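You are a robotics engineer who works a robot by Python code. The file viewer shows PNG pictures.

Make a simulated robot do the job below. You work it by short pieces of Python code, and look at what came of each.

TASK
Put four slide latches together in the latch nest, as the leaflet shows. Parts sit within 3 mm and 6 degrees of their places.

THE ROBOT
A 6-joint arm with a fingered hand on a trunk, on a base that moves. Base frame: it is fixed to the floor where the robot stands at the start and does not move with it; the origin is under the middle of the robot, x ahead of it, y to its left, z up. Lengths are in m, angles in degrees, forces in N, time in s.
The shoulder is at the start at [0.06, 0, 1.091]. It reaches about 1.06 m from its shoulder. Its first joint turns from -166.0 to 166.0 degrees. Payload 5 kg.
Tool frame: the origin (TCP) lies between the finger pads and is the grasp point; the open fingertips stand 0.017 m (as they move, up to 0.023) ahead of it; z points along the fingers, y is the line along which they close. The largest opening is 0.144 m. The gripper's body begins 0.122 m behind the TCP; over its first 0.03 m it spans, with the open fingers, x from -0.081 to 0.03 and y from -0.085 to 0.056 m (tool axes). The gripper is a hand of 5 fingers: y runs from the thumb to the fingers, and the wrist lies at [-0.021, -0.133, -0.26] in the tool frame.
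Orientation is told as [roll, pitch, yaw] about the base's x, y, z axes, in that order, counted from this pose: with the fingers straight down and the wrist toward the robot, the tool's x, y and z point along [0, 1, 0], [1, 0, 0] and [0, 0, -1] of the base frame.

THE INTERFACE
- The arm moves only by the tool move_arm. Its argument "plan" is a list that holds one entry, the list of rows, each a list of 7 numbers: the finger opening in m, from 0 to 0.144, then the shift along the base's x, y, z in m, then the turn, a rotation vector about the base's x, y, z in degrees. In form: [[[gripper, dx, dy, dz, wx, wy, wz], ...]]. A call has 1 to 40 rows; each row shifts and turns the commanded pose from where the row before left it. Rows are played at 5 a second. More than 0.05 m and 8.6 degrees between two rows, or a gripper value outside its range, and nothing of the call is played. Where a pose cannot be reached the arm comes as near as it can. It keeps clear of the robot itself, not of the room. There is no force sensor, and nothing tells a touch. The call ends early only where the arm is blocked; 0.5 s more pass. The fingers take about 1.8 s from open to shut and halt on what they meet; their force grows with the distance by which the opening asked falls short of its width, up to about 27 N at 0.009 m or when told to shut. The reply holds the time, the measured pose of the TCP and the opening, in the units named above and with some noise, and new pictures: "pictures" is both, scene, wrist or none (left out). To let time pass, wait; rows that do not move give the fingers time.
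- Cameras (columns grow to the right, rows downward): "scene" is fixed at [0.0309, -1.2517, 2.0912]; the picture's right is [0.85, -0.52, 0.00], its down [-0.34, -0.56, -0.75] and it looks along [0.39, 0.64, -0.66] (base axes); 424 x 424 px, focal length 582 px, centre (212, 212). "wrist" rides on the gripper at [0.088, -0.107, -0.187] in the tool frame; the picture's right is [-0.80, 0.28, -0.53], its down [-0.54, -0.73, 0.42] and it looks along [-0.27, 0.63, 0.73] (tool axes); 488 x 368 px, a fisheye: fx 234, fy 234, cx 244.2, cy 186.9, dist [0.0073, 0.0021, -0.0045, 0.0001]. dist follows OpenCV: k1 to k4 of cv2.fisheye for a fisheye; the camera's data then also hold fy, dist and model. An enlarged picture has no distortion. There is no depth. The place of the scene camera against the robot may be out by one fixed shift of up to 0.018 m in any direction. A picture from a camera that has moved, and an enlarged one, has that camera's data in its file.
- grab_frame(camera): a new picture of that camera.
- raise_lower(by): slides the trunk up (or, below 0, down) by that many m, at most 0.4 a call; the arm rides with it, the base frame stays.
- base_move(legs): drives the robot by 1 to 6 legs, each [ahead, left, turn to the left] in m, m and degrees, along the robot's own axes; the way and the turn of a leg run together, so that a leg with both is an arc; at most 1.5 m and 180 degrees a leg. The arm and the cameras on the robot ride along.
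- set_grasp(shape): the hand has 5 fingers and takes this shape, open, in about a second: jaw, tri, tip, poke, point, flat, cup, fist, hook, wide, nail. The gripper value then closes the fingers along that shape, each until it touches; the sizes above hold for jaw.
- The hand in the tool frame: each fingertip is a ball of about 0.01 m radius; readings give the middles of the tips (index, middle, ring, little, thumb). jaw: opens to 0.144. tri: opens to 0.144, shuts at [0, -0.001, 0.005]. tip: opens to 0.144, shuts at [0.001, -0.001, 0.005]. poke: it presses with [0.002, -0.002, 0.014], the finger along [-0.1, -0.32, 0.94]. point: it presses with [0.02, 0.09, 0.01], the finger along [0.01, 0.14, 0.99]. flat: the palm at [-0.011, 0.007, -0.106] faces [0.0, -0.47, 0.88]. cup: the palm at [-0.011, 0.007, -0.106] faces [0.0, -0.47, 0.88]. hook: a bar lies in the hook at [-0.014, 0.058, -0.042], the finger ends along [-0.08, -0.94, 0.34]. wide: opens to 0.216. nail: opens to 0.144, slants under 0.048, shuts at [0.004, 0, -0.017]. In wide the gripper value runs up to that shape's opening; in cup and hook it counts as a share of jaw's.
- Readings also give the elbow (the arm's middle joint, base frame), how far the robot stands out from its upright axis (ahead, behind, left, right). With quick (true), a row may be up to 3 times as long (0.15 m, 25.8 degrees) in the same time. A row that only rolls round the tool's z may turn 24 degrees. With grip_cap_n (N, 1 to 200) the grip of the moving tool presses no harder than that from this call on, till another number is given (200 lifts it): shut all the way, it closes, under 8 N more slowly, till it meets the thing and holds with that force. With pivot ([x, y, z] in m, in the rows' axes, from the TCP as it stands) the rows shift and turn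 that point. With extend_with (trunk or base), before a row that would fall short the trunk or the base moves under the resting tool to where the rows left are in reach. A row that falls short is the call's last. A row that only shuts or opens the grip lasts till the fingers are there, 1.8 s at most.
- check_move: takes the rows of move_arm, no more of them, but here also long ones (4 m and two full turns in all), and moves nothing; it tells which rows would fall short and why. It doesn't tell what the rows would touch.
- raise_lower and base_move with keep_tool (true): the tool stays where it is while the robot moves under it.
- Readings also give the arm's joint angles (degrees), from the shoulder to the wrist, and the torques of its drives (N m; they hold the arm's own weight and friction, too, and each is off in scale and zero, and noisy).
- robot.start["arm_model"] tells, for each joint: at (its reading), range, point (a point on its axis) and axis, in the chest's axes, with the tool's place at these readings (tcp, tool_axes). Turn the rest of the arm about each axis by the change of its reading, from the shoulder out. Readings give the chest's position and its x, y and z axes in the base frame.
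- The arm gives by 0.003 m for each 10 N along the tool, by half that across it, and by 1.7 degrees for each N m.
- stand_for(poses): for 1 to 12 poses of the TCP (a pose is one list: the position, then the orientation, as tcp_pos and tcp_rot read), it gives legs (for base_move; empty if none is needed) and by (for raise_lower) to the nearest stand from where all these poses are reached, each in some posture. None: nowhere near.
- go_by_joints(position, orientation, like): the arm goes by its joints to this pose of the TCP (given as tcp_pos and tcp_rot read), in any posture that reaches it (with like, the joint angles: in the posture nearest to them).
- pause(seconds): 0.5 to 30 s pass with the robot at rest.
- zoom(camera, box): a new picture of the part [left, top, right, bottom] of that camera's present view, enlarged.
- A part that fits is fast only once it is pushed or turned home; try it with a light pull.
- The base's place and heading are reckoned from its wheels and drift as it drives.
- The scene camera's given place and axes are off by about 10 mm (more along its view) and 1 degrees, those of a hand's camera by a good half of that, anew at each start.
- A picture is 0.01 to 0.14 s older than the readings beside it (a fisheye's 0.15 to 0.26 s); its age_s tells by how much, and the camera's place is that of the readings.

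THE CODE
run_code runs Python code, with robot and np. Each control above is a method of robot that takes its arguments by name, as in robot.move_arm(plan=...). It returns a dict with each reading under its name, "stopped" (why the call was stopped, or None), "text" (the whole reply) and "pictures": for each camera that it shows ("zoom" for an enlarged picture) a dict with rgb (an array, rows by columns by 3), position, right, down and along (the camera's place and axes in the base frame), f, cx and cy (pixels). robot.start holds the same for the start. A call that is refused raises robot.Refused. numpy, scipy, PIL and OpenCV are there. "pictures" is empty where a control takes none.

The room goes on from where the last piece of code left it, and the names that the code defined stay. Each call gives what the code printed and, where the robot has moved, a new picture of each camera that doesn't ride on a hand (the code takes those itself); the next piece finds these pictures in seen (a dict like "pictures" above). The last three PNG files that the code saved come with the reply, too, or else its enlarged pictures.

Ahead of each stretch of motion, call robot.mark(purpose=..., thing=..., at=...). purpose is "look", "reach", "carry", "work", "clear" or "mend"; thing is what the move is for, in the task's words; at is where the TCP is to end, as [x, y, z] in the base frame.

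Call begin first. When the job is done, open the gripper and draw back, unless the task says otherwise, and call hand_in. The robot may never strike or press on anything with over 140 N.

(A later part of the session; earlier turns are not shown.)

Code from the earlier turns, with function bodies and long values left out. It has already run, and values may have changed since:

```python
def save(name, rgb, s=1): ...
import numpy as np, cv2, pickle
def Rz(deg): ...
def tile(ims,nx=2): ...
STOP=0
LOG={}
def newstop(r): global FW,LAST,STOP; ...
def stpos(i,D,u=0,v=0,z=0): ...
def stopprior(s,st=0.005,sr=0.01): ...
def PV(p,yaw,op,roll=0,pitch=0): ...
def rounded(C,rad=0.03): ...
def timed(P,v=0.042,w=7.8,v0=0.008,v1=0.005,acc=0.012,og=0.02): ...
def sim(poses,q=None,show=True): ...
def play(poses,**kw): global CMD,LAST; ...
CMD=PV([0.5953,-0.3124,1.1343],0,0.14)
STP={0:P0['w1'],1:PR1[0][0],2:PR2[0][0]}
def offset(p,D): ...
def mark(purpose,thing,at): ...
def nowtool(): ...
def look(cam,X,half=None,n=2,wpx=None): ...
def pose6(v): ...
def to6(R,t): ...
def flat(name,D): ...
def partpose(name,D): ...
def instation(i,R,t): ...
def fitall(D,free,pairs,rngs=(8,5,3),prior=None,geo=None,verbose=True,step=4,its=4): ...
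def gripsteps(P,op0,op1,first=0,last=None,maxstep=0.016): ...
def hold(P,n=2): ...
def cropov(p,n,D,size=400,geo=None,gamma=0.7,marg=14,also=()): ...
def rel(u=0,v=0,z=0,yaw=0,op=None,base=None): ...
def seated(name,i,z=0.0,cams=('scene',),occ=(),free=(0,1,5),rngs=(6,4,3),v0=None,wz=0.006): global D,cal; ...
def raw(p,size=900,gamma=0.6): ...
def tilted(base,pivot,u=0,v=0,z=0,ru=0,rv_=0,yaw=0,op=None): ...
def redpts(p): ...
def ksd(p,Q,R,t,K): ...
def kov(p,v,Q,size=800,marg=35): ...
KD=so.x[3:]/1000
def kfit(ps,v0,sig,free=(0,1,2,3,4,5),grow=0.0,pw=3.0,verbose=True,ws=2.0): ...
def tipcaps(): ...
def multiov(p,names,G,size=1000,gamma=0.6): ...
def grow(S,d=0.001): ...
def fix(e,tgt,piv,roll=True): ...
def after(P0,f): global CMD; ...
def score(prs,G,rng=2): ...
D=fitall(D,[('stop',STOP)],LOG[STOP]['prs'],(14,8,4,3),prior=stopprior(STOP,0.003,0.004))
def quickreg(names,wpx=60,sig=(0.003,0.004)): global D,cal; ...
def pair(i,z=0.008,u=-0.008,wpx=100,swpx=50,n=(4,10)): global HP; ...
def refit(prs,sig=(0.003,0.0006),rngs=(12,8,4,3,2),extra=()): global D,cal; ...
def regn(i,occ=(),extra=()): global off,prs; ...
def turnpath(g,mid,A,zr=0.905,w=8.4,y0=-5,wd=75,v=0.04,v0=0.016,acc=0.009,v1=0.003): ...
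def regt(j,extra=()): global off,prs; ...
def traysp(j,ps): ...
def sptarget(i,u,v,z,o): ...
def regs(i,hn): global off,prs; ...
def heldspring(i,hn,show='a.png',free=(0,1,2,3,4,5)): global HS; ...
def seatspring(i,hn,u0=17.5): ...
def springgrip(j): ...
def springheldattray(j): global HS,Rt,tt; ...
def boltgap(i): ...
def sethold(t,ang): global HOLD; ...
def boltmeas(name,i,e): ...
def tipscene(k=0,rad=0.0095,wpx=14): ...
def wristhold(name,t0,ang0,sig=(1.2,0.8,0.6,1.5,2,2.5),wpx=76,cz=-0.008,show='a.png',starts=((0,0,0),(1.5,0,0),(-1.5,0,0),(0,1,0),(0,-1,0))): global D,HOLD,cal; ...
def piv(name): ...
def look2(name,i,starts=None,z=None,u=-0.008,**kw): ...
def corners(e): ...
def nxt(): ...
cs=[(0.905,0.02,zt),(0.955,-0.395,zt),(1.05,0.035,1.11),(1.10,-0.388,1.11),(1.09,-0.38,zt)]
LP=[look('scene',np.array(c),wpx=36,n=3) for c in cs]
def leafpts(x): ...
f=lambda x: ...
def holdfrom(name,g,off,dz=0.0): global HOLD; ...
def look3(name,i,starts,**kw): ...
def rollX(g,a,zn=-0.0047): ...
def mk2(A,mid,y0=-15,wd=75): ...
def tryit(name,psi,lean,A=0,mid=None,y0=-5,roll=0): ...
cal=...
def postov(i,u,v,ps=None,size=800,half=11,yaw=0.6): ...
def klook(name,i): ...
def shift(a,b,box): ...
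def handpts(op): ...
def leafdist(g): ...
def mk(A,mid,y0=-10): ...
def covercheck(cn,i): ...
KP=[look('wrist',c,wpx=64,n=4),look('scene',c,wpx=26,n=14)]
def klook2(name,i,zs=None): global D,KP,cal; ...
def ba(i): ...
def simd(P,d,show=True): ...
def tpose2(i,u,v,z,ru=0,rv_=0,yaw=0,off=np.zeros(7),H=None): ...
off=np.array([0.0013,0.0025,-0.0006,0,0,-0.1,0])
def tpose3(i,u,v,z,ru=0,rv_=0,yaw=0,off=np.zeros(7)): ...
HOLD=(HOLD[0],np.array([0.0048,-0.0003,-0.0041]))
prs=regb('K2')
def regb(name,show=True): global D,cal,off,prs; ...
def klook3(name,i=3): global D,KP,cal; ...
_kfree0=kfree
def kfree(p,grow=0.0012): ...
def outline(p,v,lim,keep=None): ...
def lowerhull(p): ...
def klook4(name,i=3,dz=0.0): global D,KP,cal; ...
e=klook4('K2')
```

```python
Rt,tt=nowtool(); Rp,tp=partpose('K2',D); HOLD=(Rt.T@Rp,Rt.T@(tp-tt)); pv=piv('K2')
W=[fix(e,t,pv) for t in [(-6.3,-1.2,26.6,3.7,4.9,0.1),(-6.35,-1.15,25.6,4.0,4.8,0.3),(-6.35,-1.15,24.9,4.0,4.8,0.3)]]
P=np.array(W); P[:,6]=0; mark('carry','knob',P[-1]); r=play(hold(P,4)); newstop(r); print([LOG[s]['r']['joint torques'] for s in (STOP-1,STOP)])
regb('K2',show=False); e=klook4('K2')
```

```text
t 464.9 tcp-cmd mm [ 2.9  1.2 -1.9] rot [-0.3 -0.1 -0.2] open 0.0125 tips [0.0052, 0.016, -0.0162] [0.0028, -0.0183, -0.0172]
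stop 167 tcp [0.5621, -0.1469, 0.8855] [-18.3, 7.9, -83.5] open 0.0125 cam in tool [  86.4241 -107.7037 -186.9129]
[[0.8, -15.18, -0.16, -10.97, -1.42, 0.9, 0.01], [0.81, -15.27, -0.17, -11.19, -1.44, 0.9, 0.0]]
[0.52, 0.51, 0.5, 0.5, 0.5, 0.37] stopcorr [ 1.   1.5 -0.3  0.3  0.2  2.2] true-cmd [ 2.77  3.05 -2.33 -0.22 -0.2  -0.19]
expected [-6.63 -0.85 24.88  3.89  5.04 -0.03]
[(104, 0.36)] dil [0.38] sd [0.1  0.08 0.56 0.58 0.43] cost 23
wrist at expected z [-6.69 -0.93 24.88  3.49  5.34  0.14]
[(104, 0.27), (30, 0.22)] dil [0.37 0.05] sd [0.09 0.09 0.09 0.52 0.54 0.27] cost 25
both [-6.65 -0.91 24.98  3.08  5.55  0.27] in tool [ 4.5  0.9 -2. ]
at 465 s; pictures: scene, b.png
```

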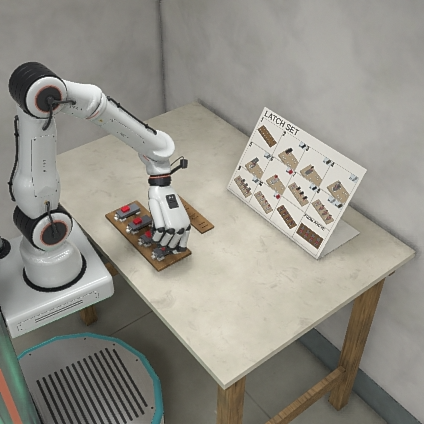

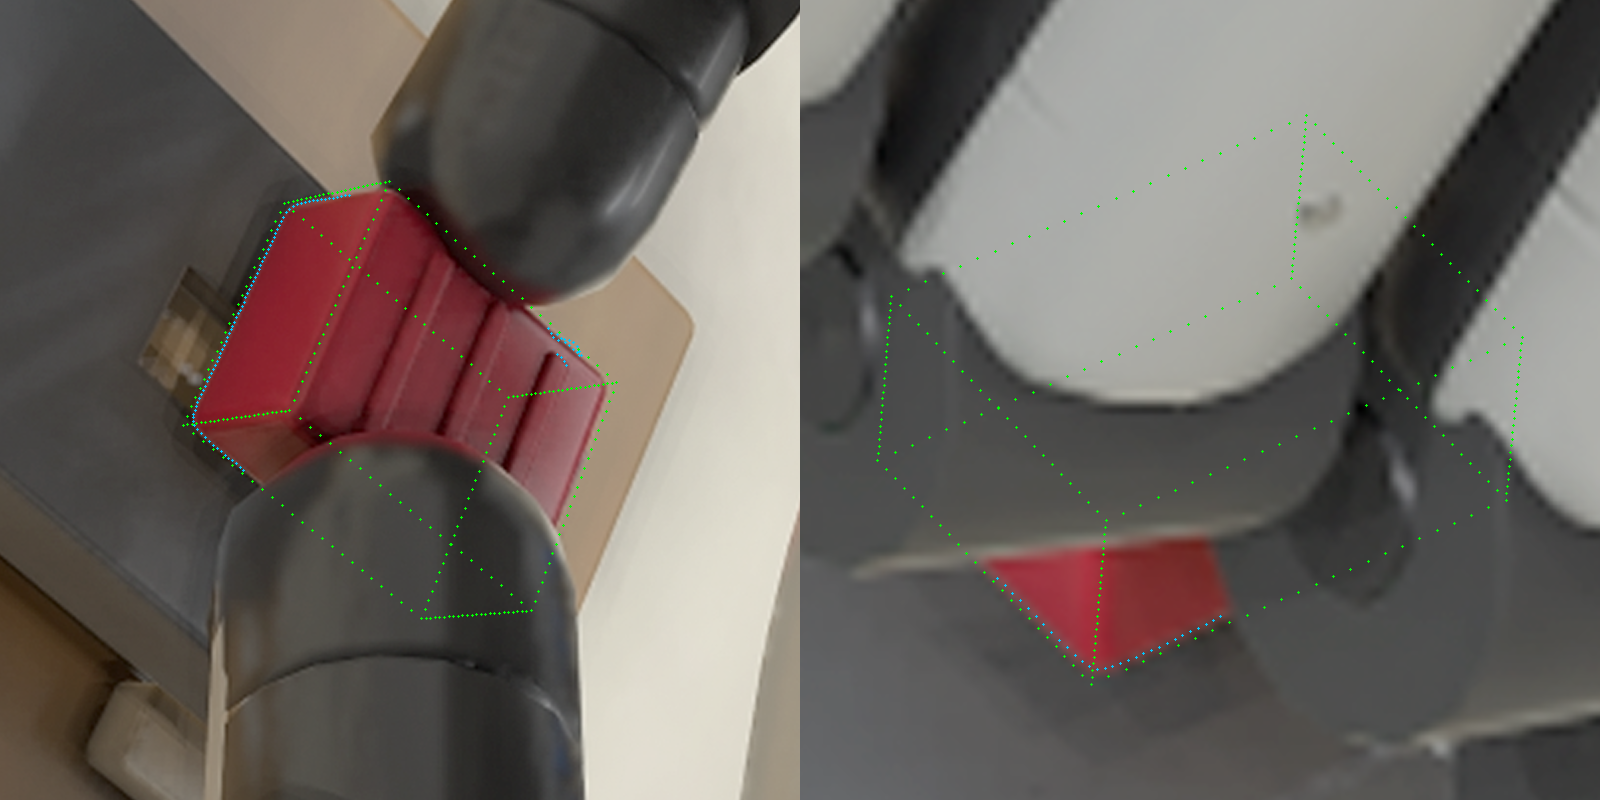

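```python
P=np.array([rel(-0.2,0.2,-0.5),rel(-0.8,0.8,-0.9),rel(-1.4,1.4,-1.3),rel(-1.8,1.7,-1.9),rel(-1.9,1.7,-2.6)]); P[:,6]=0
mark('work','knob',P[-1]); r=play(hold(P,4)); newstop(r); print(r['joint torques'])
regb('K2',show=False); e=klook4('K2')
```

```text
t 466.8 tcp-cmd mm [ 2.2  0.7 -1.3] rot [-0.3 -0.1 -0.2] open 0.0126 tips [0.0052, 0.016, -0.0162] [0.0028, -0.0183, -0.0172]
stop 168 tcp [0.5593, -0.1459, 0.8835] [-18.3, 7.9, -83.5] open 0.0126 cam in tool [  87.598  -107.4733 -187.4411]
[0.99, -14.76, -0.29, -10.9, -1.39, 0.92, 0.01]
[0.5, 0.49, 0.49, 0.49, 0.49, 0.45] stopcorr [ 1.   1.9 -0.3 -0.2 -0.2  1. ] true-cmd [ 3.25  2.63 -1.34 -0.23 -0.34 -0.25]
expected [-8.1   0.38 23.27  3.75  5.05 -0.09]
[(104, 0.36)] dil [0.42] sd [0.1  0.08 0.56 0.57 0.42] cost 16
wrist at expected z [-8.15  0.27 23.27  3.3   5.36  0.05]
[(104, 0.32), (30, 0.25)] dil [-0.02  0.06] sd [0.09 0.09 0.09 0.54 0.52 0.28] cost 26
both [-8.02  0.19 23.31  2.67  5.25  0.7 ] in tool [ 4.6  1.  -2. ]
at 467 s; pictures: scene, b.png
```

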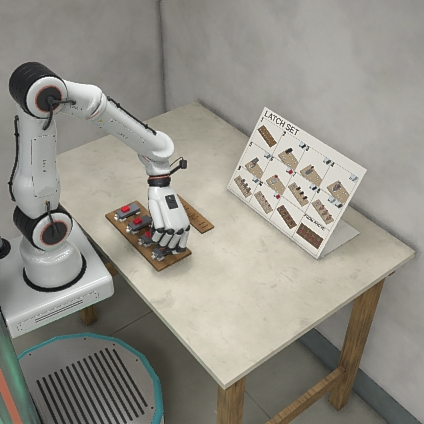

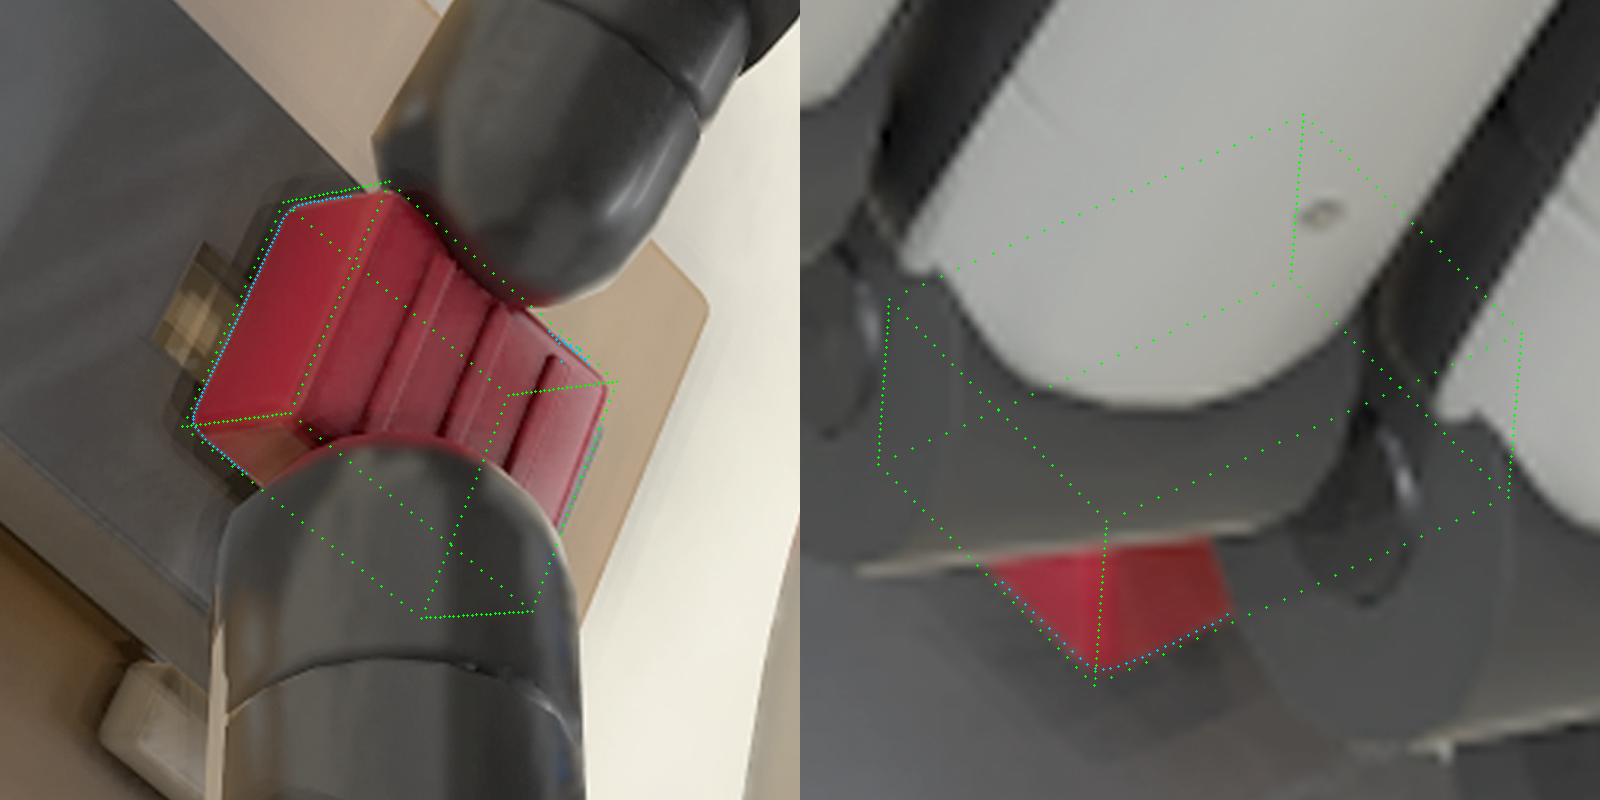

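```python
pv=piv('K2')+[0,0,0.001]; B0=CMD.copy()
P=np.array([tilted(B0,pv,0.1,0,-0.8,-1.5,-2.4),tilted(B0,pv,0.2,0,-2.0,-3.0,-4.6),tilted(B0,pv,0.2,0,-4.0,-3.4,-5.2),tilted(B0,pv,0.1,0,-6.5,-3.4,-5.2),tilted(B0,pv,0,0,-9.0,-3.4,-5.2),tilted(B0,pv,-0.1,0,-10.9,-3.4,-5.2)]); P[:,6]=0; sim(P)
mark('work','knob',P[-1]); r=play(hold(P,4),grip_cap_n=20); newstop(r); print(r['joint torques'])
HOLD=(HOLD[0],HOLD[1]+[0,0,-0.0012]); regb('K2',show=False); e=klook4('K2')
def ba3(): return raw(look('wrist',stpos(3,D,u=0.006,v=0.0,z=0.016),wpx=80,n=4),800,0.55),raw(look('scene',stpos(3,D,u=-0.02,z=0.014),wpx=28,n=12),800,0.55)
before,sb=ba3(); save('a.png',tile([before,sb],2))
```

```text
rows 6 ikerr 0.0 max step [1. 2. 2. 2. 2. 4.] end q [-10.   1. 141. -57.  68.  97.] min [-10.   0. 137. -57.  68.  86.] max [ -8.   3. 141. -54.  73.  97.]
t 468.9 tcp-cmd mm [2.9 1.6 3.9] rot [ 0.3 -0.4 -0.3] open 0.014 tips [0.0054, 0.0161, -0.0167] [0.0046, -0.0171, -0.0179]
stop 169 tcp [0.5601, -0.145, 0.8773] [-12.6, 4.1, -83.1] open 0.014 cam in tool [  87.7286 -106.7722 -187.4367]
[0.74, -9.67, -0.32, -8.05, -0.37, -0.04, -0.05]
[0.62, 0.62, 0.62, 0.62, 0.62, 0.49] stopcorr [ 0.4  2.1  0.6 -2.8 -1.3  2.4] true-cmd [ 3.77  3.07  4.6   0.26 -0.55 -0.25]
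expected [-7.29  0.62 19.51  0.14 -0.63 -0.08]
[(131, 0.28)] dil [0.5] sd [0.06 0.09 0.56 0.55 0.38] cost 35
wrist at expected z [-7.7   0.64 19.51  0.09 -0.28 -0.56]
[(131, 0.26), (20, 0.24)] dil [0.48 0.09] sd [0.08 0.1  0.1  0.52 0.54 0.3 ] cost 38
both [-7.85  0.56 19.35  0.18  0.14 -0.87] in tool [ 4.   0.9 -2.8]
at 469 s; pictures: scene, b.png, a.png
```

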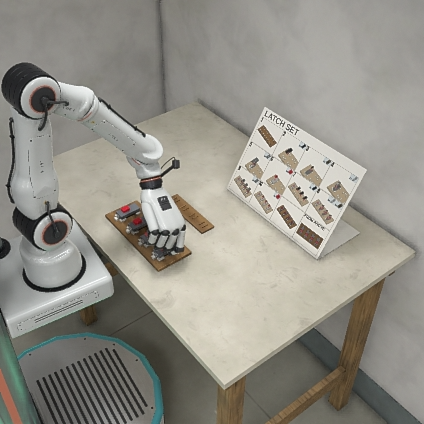

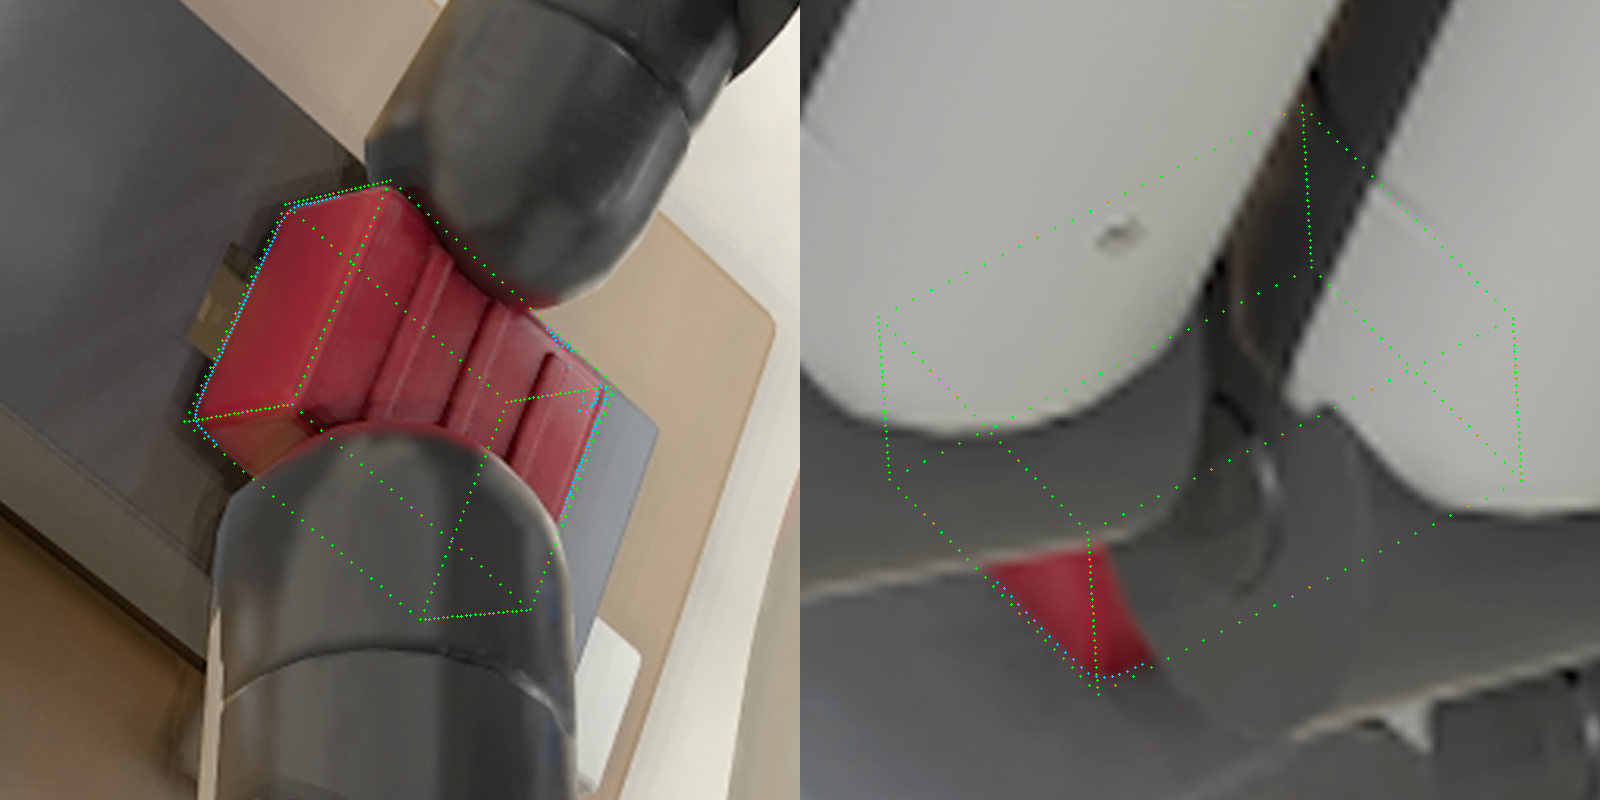

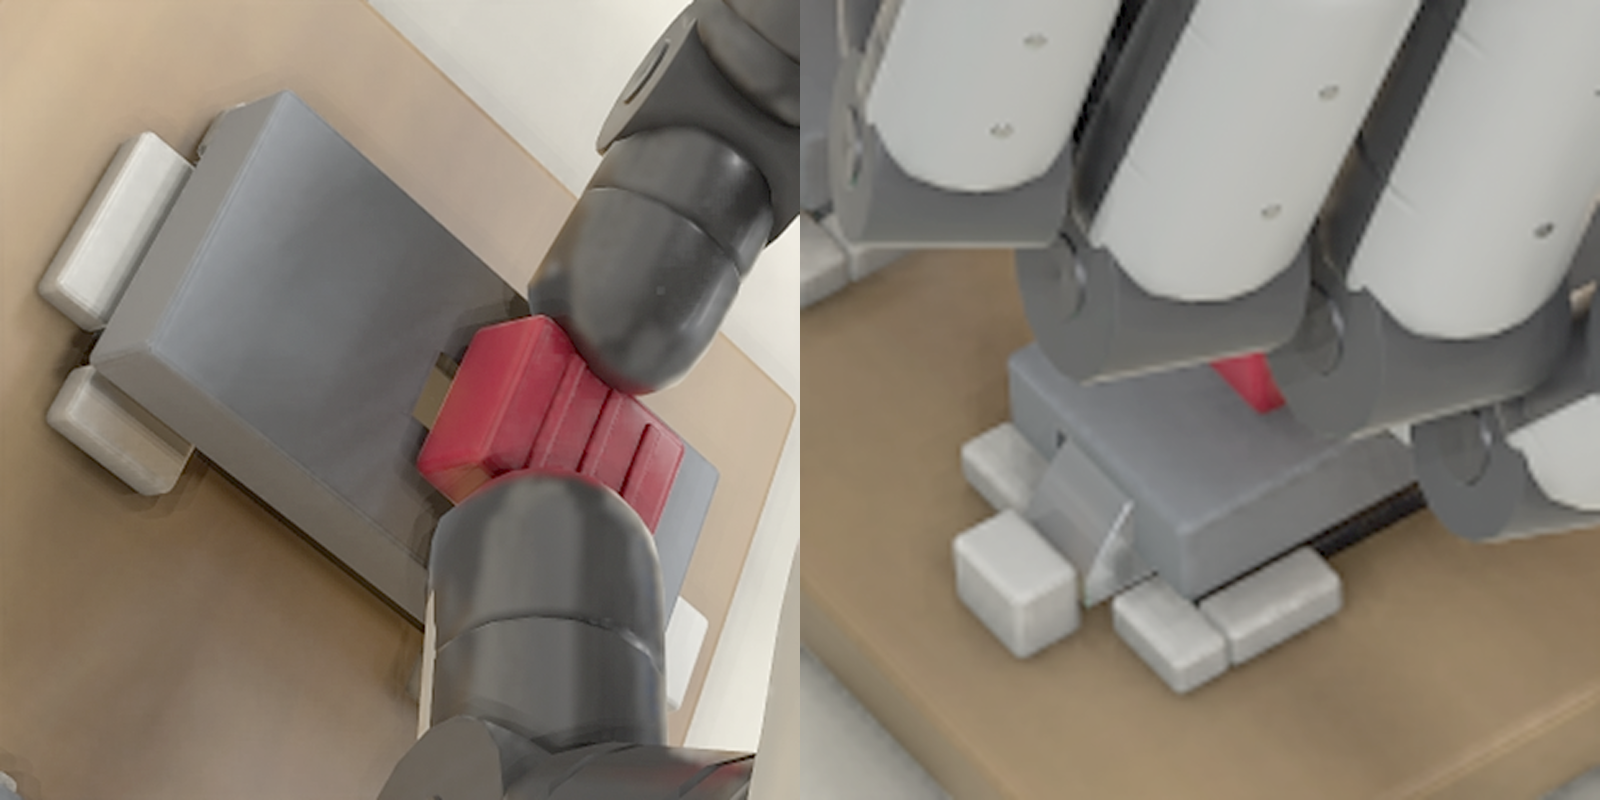

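```python
P=np.array([rel(0.2,0,2.6),rel(0.4,0,6.0),rel(0.6,0,8.5)]); P[:,6]=0
mark('work','knob',P[-1]); r=play(hold(P,4)); newstop(r); print(r['joint torques'])
aft,sa=ba3(); save('b.png',tile([before,sb,aft,sa],2))
for nm,b in dict(knobR=(412,420,500,500),knobRN=(465,305,550,350),slot=(405,345,445,425),coverRF=(85,325,170,390),coverRN=(240,82,320,130),block=(35,250,90,325)).items(): print(nm,shift(before,aft,b))
for nm,b in dict(knobFN=(445,385,485,420),nose=(280,495,345,610),coverFN=(350,505,420,570),coverFF=(202,345,240,420),stop=(150,540,230,660)).items(): print('scene',nm,shift(sb,sa,b))
```

```text
t 470.4 tcp-cmd mm [ 2.   2.1 -2.8] rot [-0.1  0.1 -0.4] open 0.0116 tips [0.0042, 0.0159, -0.0159] [0.0038, -0.0167, -0.0169]
stop 170 tcp [0.5597, -0.1445, 0.8791] [-13.0, 4.6, -83.2] open 0.0116 cam in tool [  86.7869 -108.0714 -189.0308]
[0.89, -13.46, -0.09, -11.0, -1.47, 0.91, -0.05]
knobR [20.71  0.39  0.76]
knobRN [23.73  2.06  0.82]
slot [21.12  2.15  0.67]
coverRF [18.94 -1.86  0.94]
coverRN [19.07  0.29  0.87]
block [22.56 -2.52  0.93]
scene knobFN [  6.21 -17.2    0.59]
scene nose [ -4.83 -11.25   0.69]
scene coverFN [ 1.04 -5.39  0.81]
scene coverFF [ 0.35 -5.86  0.91]
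scene stop [0.01 0.01 0.99]
at 470 s; pictures: scene, b.png
```

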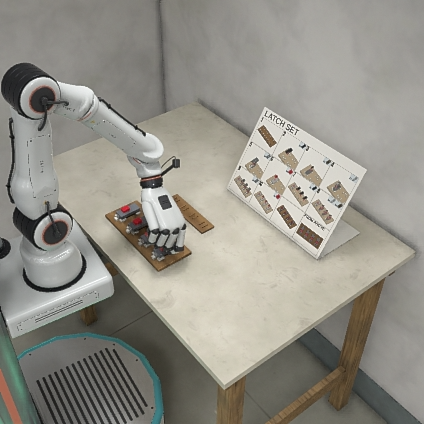

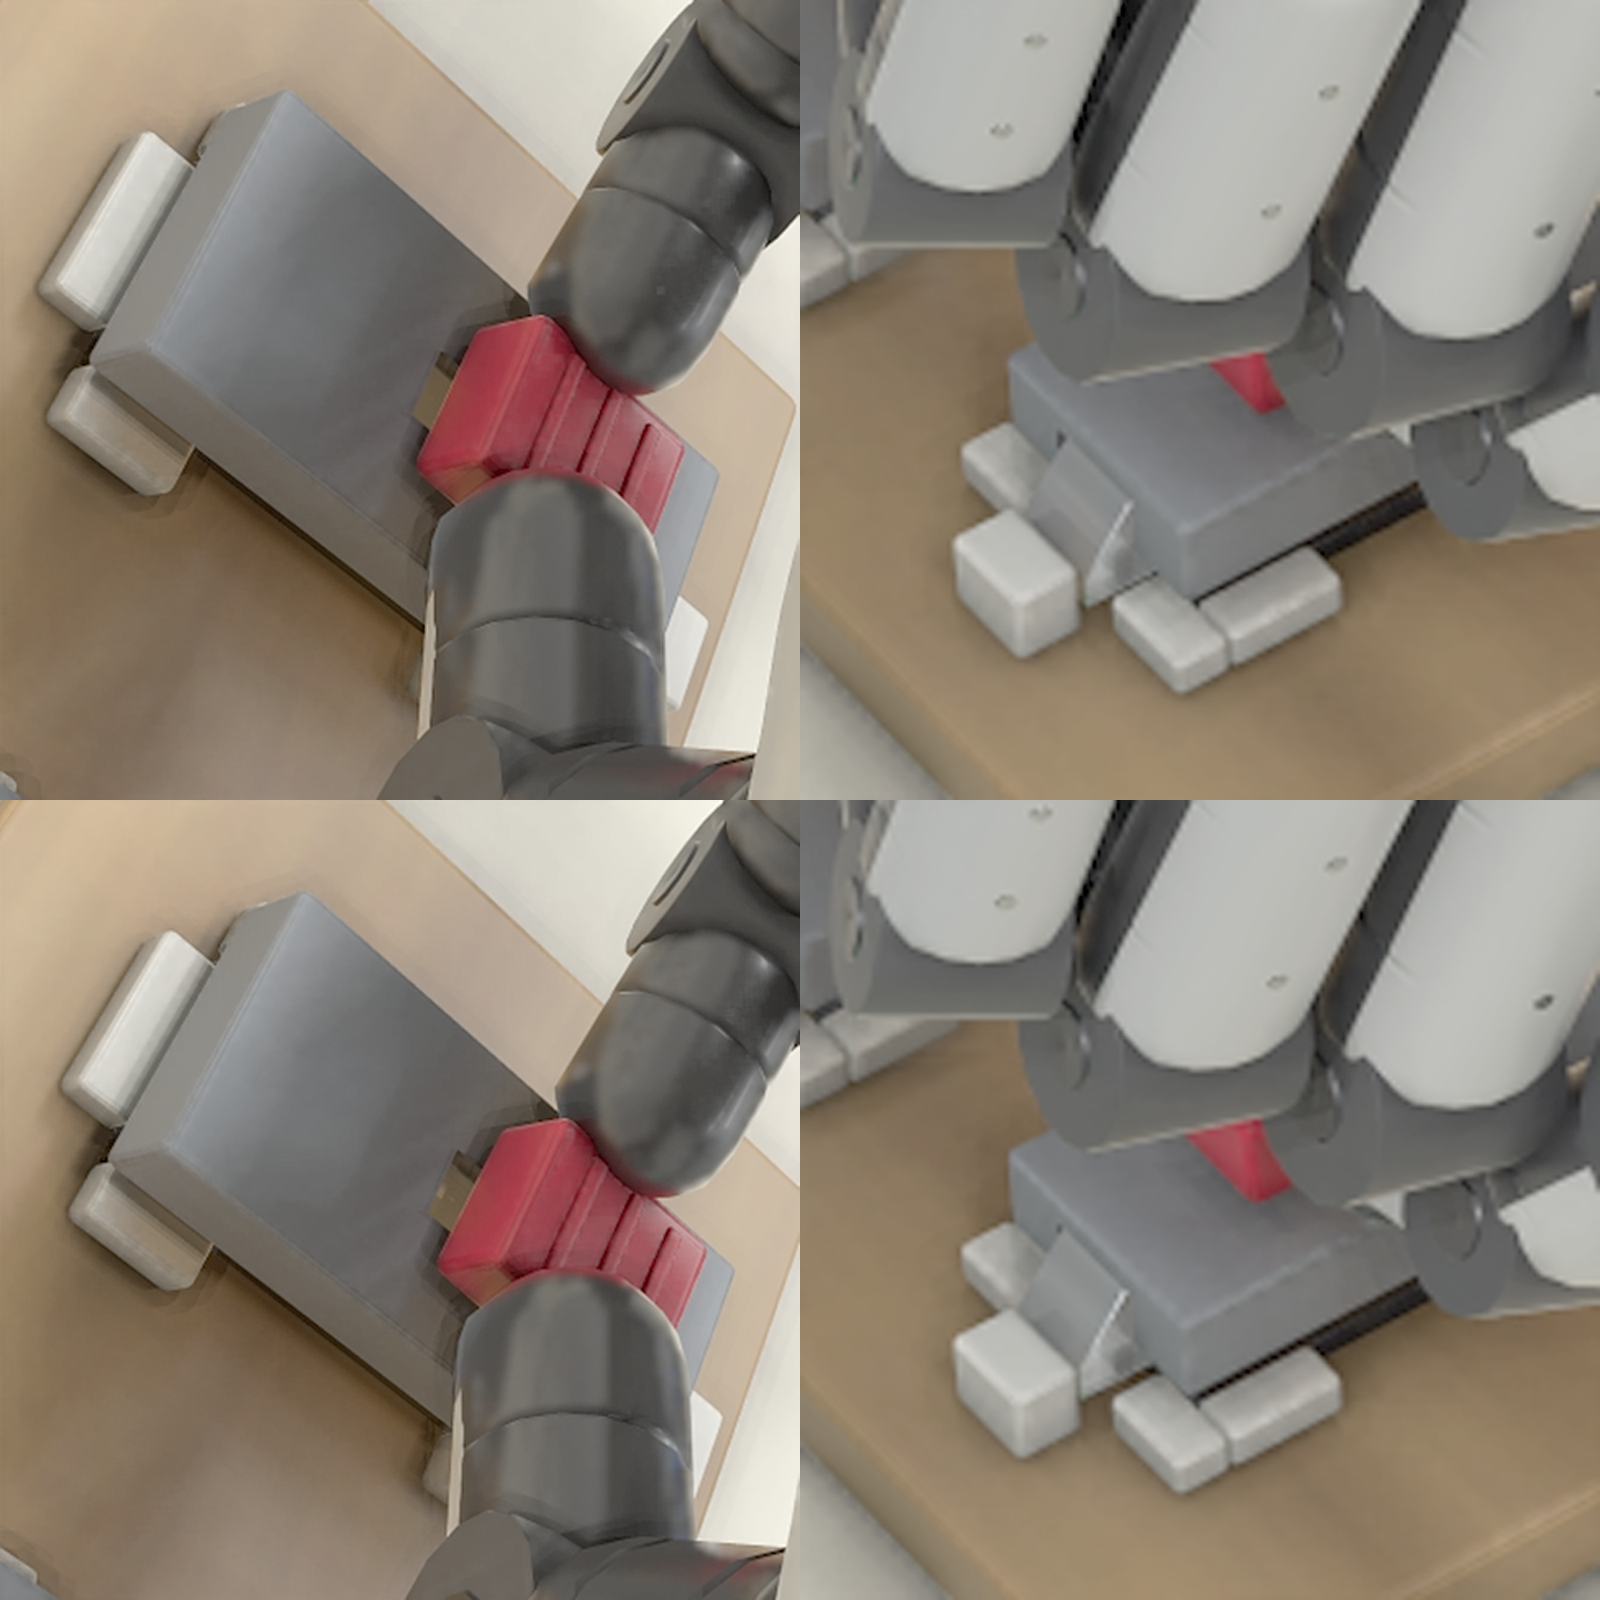

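```python
P0=np.array([rel(0.0,0,-1.0,op=0),rel(0.1,0,-1.8,op=0),rel(0.1,0,-1.8,op=0.022)])
g=PV([0.68,-0.09,1.0],-75,0.08,-6,0)
mark('clear','knob',g); r=play(P0)
a=CMD.copy(); a[2]+=0.05
P=timed(rounded([CMD,a,g],0.03),v=0.035,w=7,v0=0.006,v1=0.003,acc=0.008); P=gripsteps(P,0.022,0.08,first=3); Q,err=sim(P); print(np.round(P[:5],4),min(leafdist(p) for p in P))
r=play(hold(P,3)); newstop(r)
ps=look('scene',stpos(1,D,v=-0.035,z=0.01),wpx=92,n=8); save('a.png',raw(ps,1300,0.7))
```

```text
t 472.3 tcp-cmd mm [ 2.5  0.9 -1.1] rot [-0.1 -0.  -0.4] open 0.0237 tips [0.0047, 0.022, -0.0162] [0.0037, -0.0231, -0.0167]
rows 11 ikerr 0.0 max step [2. 2. 4. 1. 4. 3.] end q [-18.   1. 121. -63.  85.  84.] min [-18.  -5. 121. -63.  70.  84.] max [-10.   1. 141. -57.  85.  96.]
[[  0.5578  -0.1466   0.8869 -12.8728   4.5405 -82.7512   0.022 ]
 [  0.5578  -0.1466   0.9013 -12.8728   4.5405 -82.7512   0.022 ]
 [  0.5615  -0.1449   0.9228 -12.6669   4.4045 -82.5189   0.022 ]
 [  0.5807  -0.136    0.9432 -11.5855   3.6901 -81.2993   0.0365]
 [  0.606   -0.1243   0.9577 -10.1621   2.7497 -79.694    0.051 ]] 245.92936239346562
t 475.2 tcp-cmd mm [ 2.4  2.2 -2.6] rot [ 0.1 -0.1 -0.3] open 0.0807 tips [-0.0004, 0.0495, 0.0064] [0.0002, -0.0526, 0.0055]
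stop 171 tcp [0.6824, -0.0878, 0.9974] [-5.9, -0.1, -75.3] open 0.0807 cam in tool [  87.899  -106.7039 -187.9173]
at 475 s; pictures: scene, a.png
```

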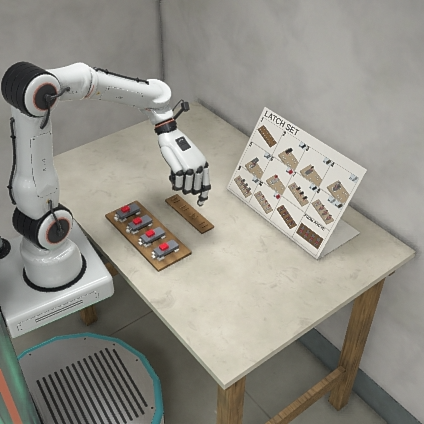

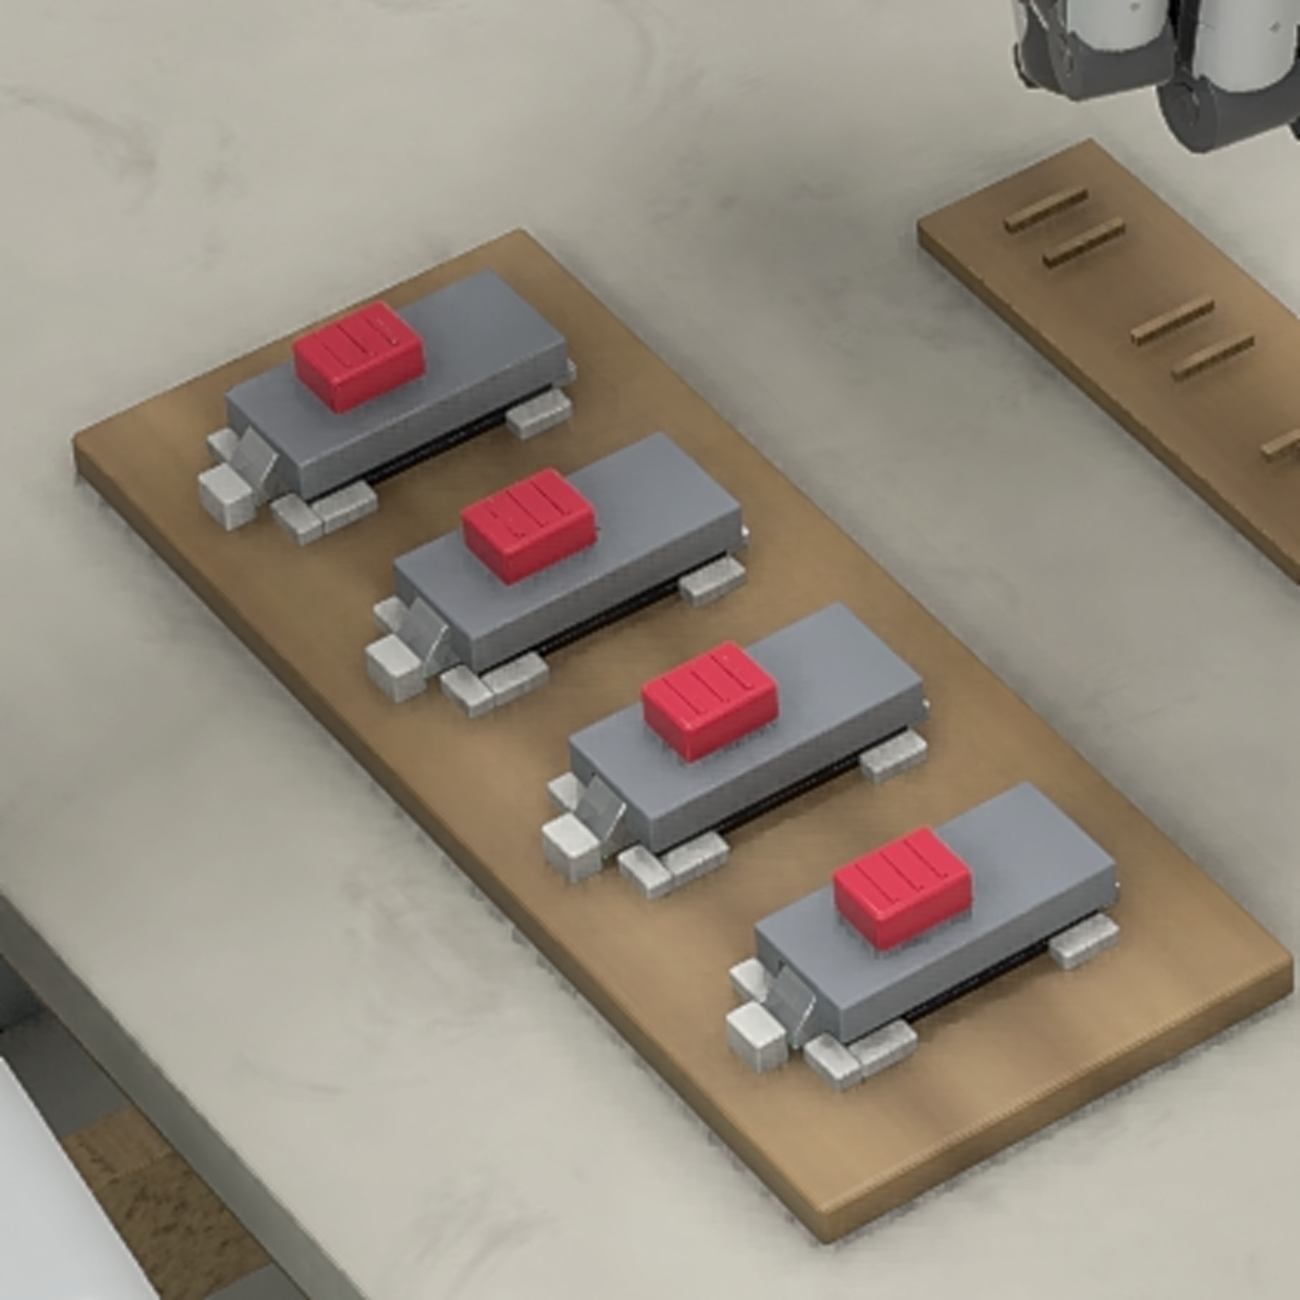

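```python
ims=[]
for i,(cn,kn) in enumerate((('C2','K1'),('C3','K3'),('C1','K4'),('C4','K2'))):
    v0=np.r_[stpos(i,D,-0.008,0.0005,0.0192),0,0,D['@N'][2]]
    p=look('scene',v0[:3]+[0,0,0.004],wpx=26,n=14); p['caps']=[]
    v,Q=kfit([p],v0,(3,3,3,4,4,4),free=(0,1,3,4,5),verbose=False); D['#'+kn]=v; cal=D; print('station',i,'knob (u,v,z,roll,pitch,yaw)',np.round(instation(i,*pose6(v)),1))
    c0=np.r_[stpos(i,D,0.0003,0.0003,0.0081),0,0,D['@N'][2]]; ps=seated(cn,i,occ=[kn],v0=c0,free=(0,1,3,4,5),wz=0.005)
    ims.append(cropov(ps[0],cn,D,650,marg=25,also=(kn,)))
save('a.png',tile(ims,2))
pl=look('scene',np.array([0.96,-0.19,0.93]),wpx=130,n=6); save('b.png',raw(pl,1400,0.9))
LP2=[look('scene',np.array(c),wpx=36,n=3) for c in cs[:4]]
print('leaflet corner shifts (px of the enlargement):',[np.round(cv2.phaseCorrelate(a['rgb'].mean(2).astype(np.float32),b['rgb'].mean(2).astype(np.float32))[0],1).tolist() for a,b in zip(LP[1:4],LP2[1:4])])
```

```text
station 0 knob (u,v,z,roll,pitch,yaw) [-7.9  1.8 19.2 -0.6  0.2  0.9]
C2/s:145/146:0.18
C2 in station [0.5  1.07 8.1  0.53 0.16 0.72]
station 1 knob (u,v,z,roll,pitch,yaw) [-8.1  1.7 19.2 -0.2  0.3  0.9]
C3/s:152/153:0.16
C3 in station [0.56 0.84 8.1  0.13 0.15 0.55]
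station 2 knob (u,v,z,roll,pitch,yaw) [-7.7  1.7 19.2 -0.2  0.   1.1]
C1/s:154/155:0.14
C1 in station [ 0.47  0.96  8.1  -0.07  0.29  0.64]
station 3 knob (u,v,z,roll,pitch,yaw) [-7.3  0.6 19.2 -0.2  0.1 -0.6]
C4/s:159/163:0.16
C4 in station [ 0.66  0.7   8.1  -0.12  0.25  0.93]
leaflet corner shifts (px of the enlargement): [[0.0, 0.0], [0.0, -0.0], [0.0, 0.0]]
at 475 s; pictures: a.png, b.png
```

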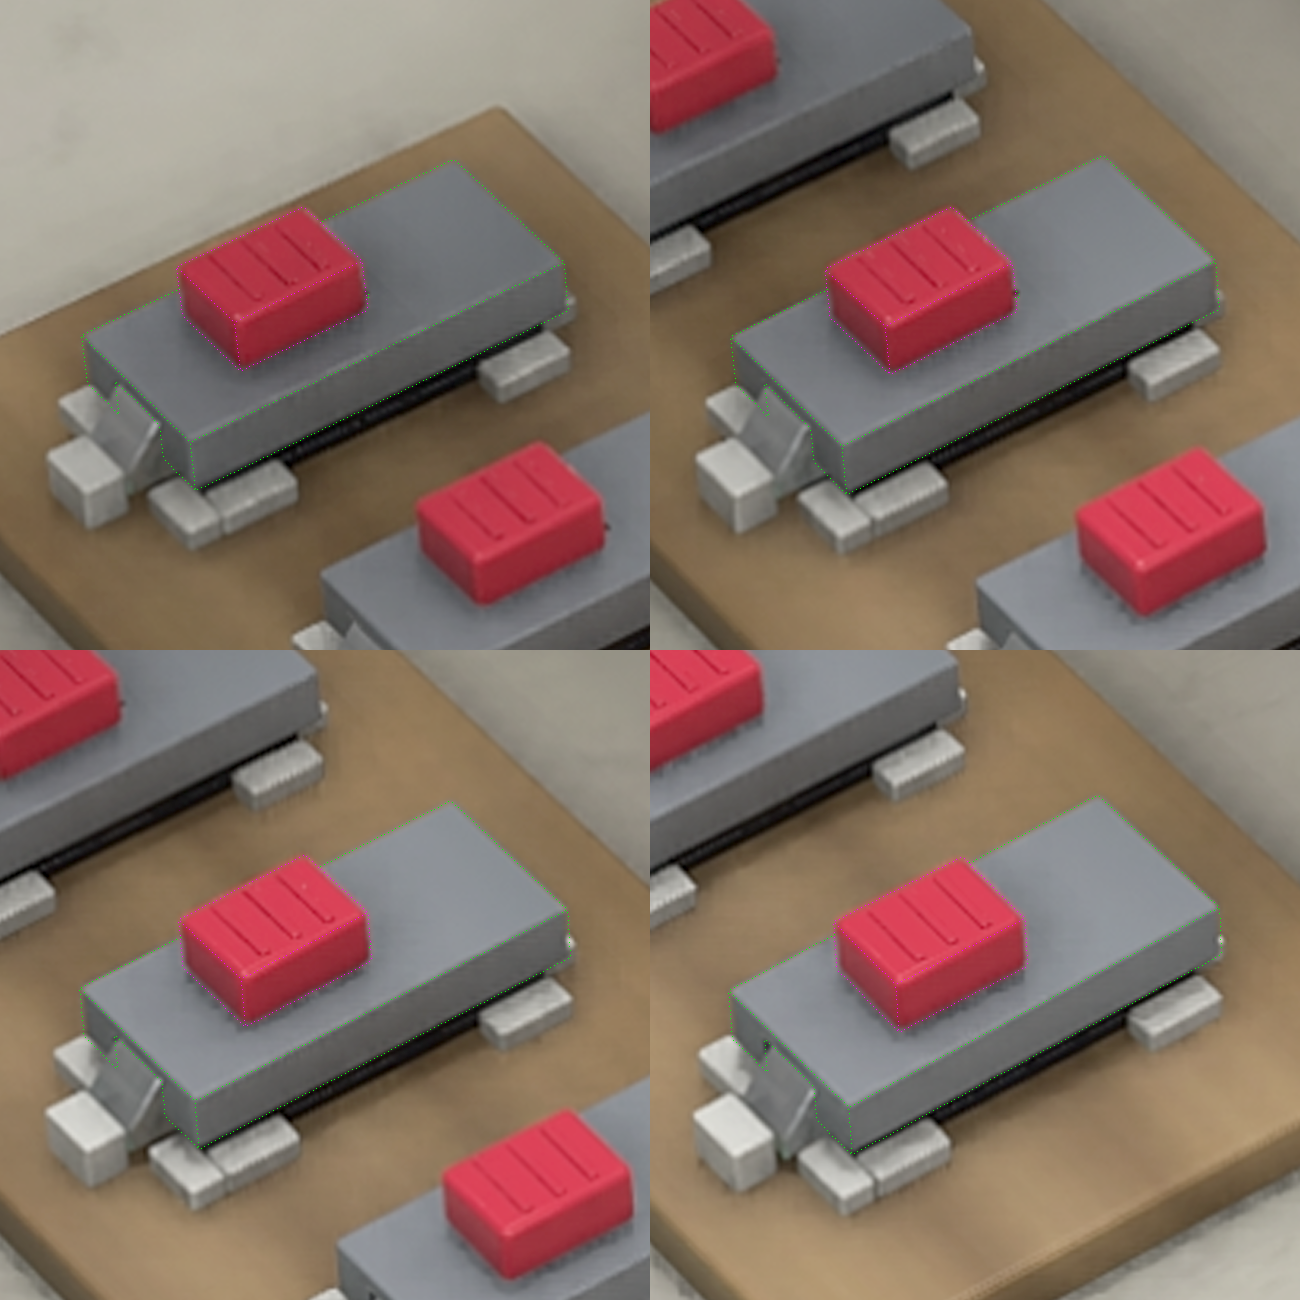

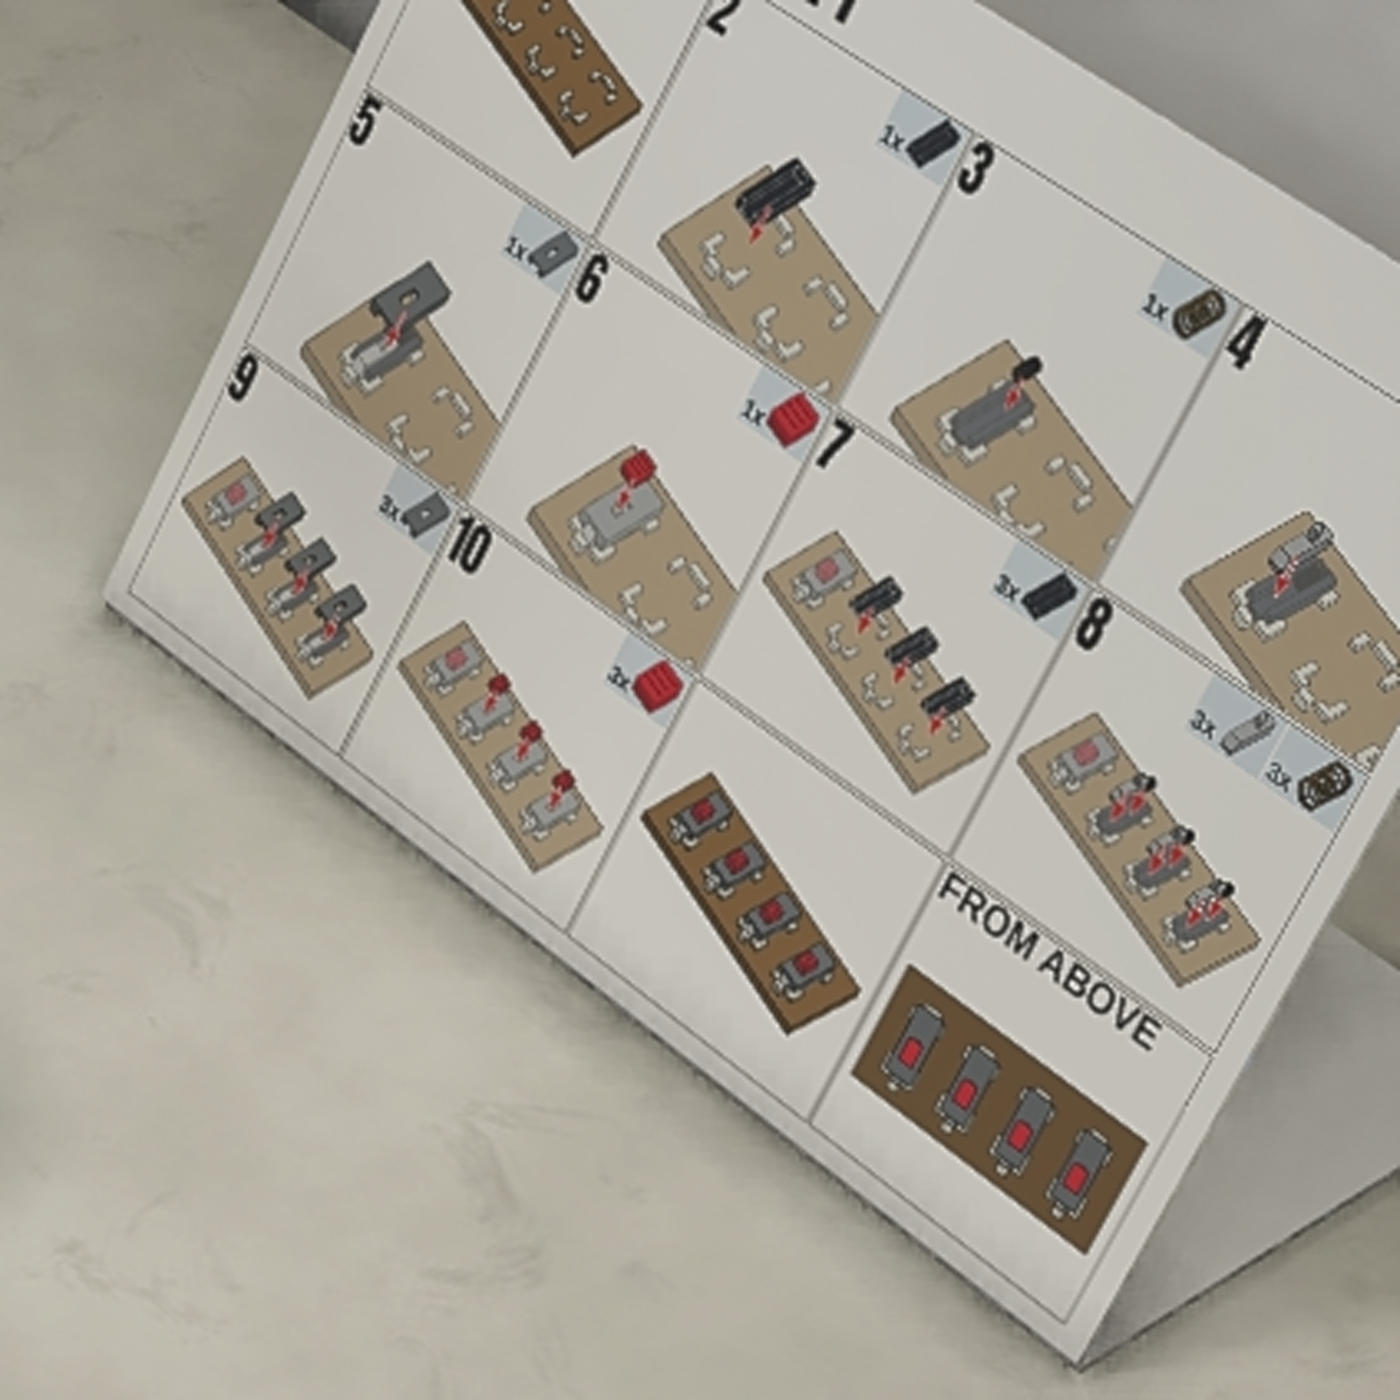

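Request:
hand_in()

```text
Handed in.
```

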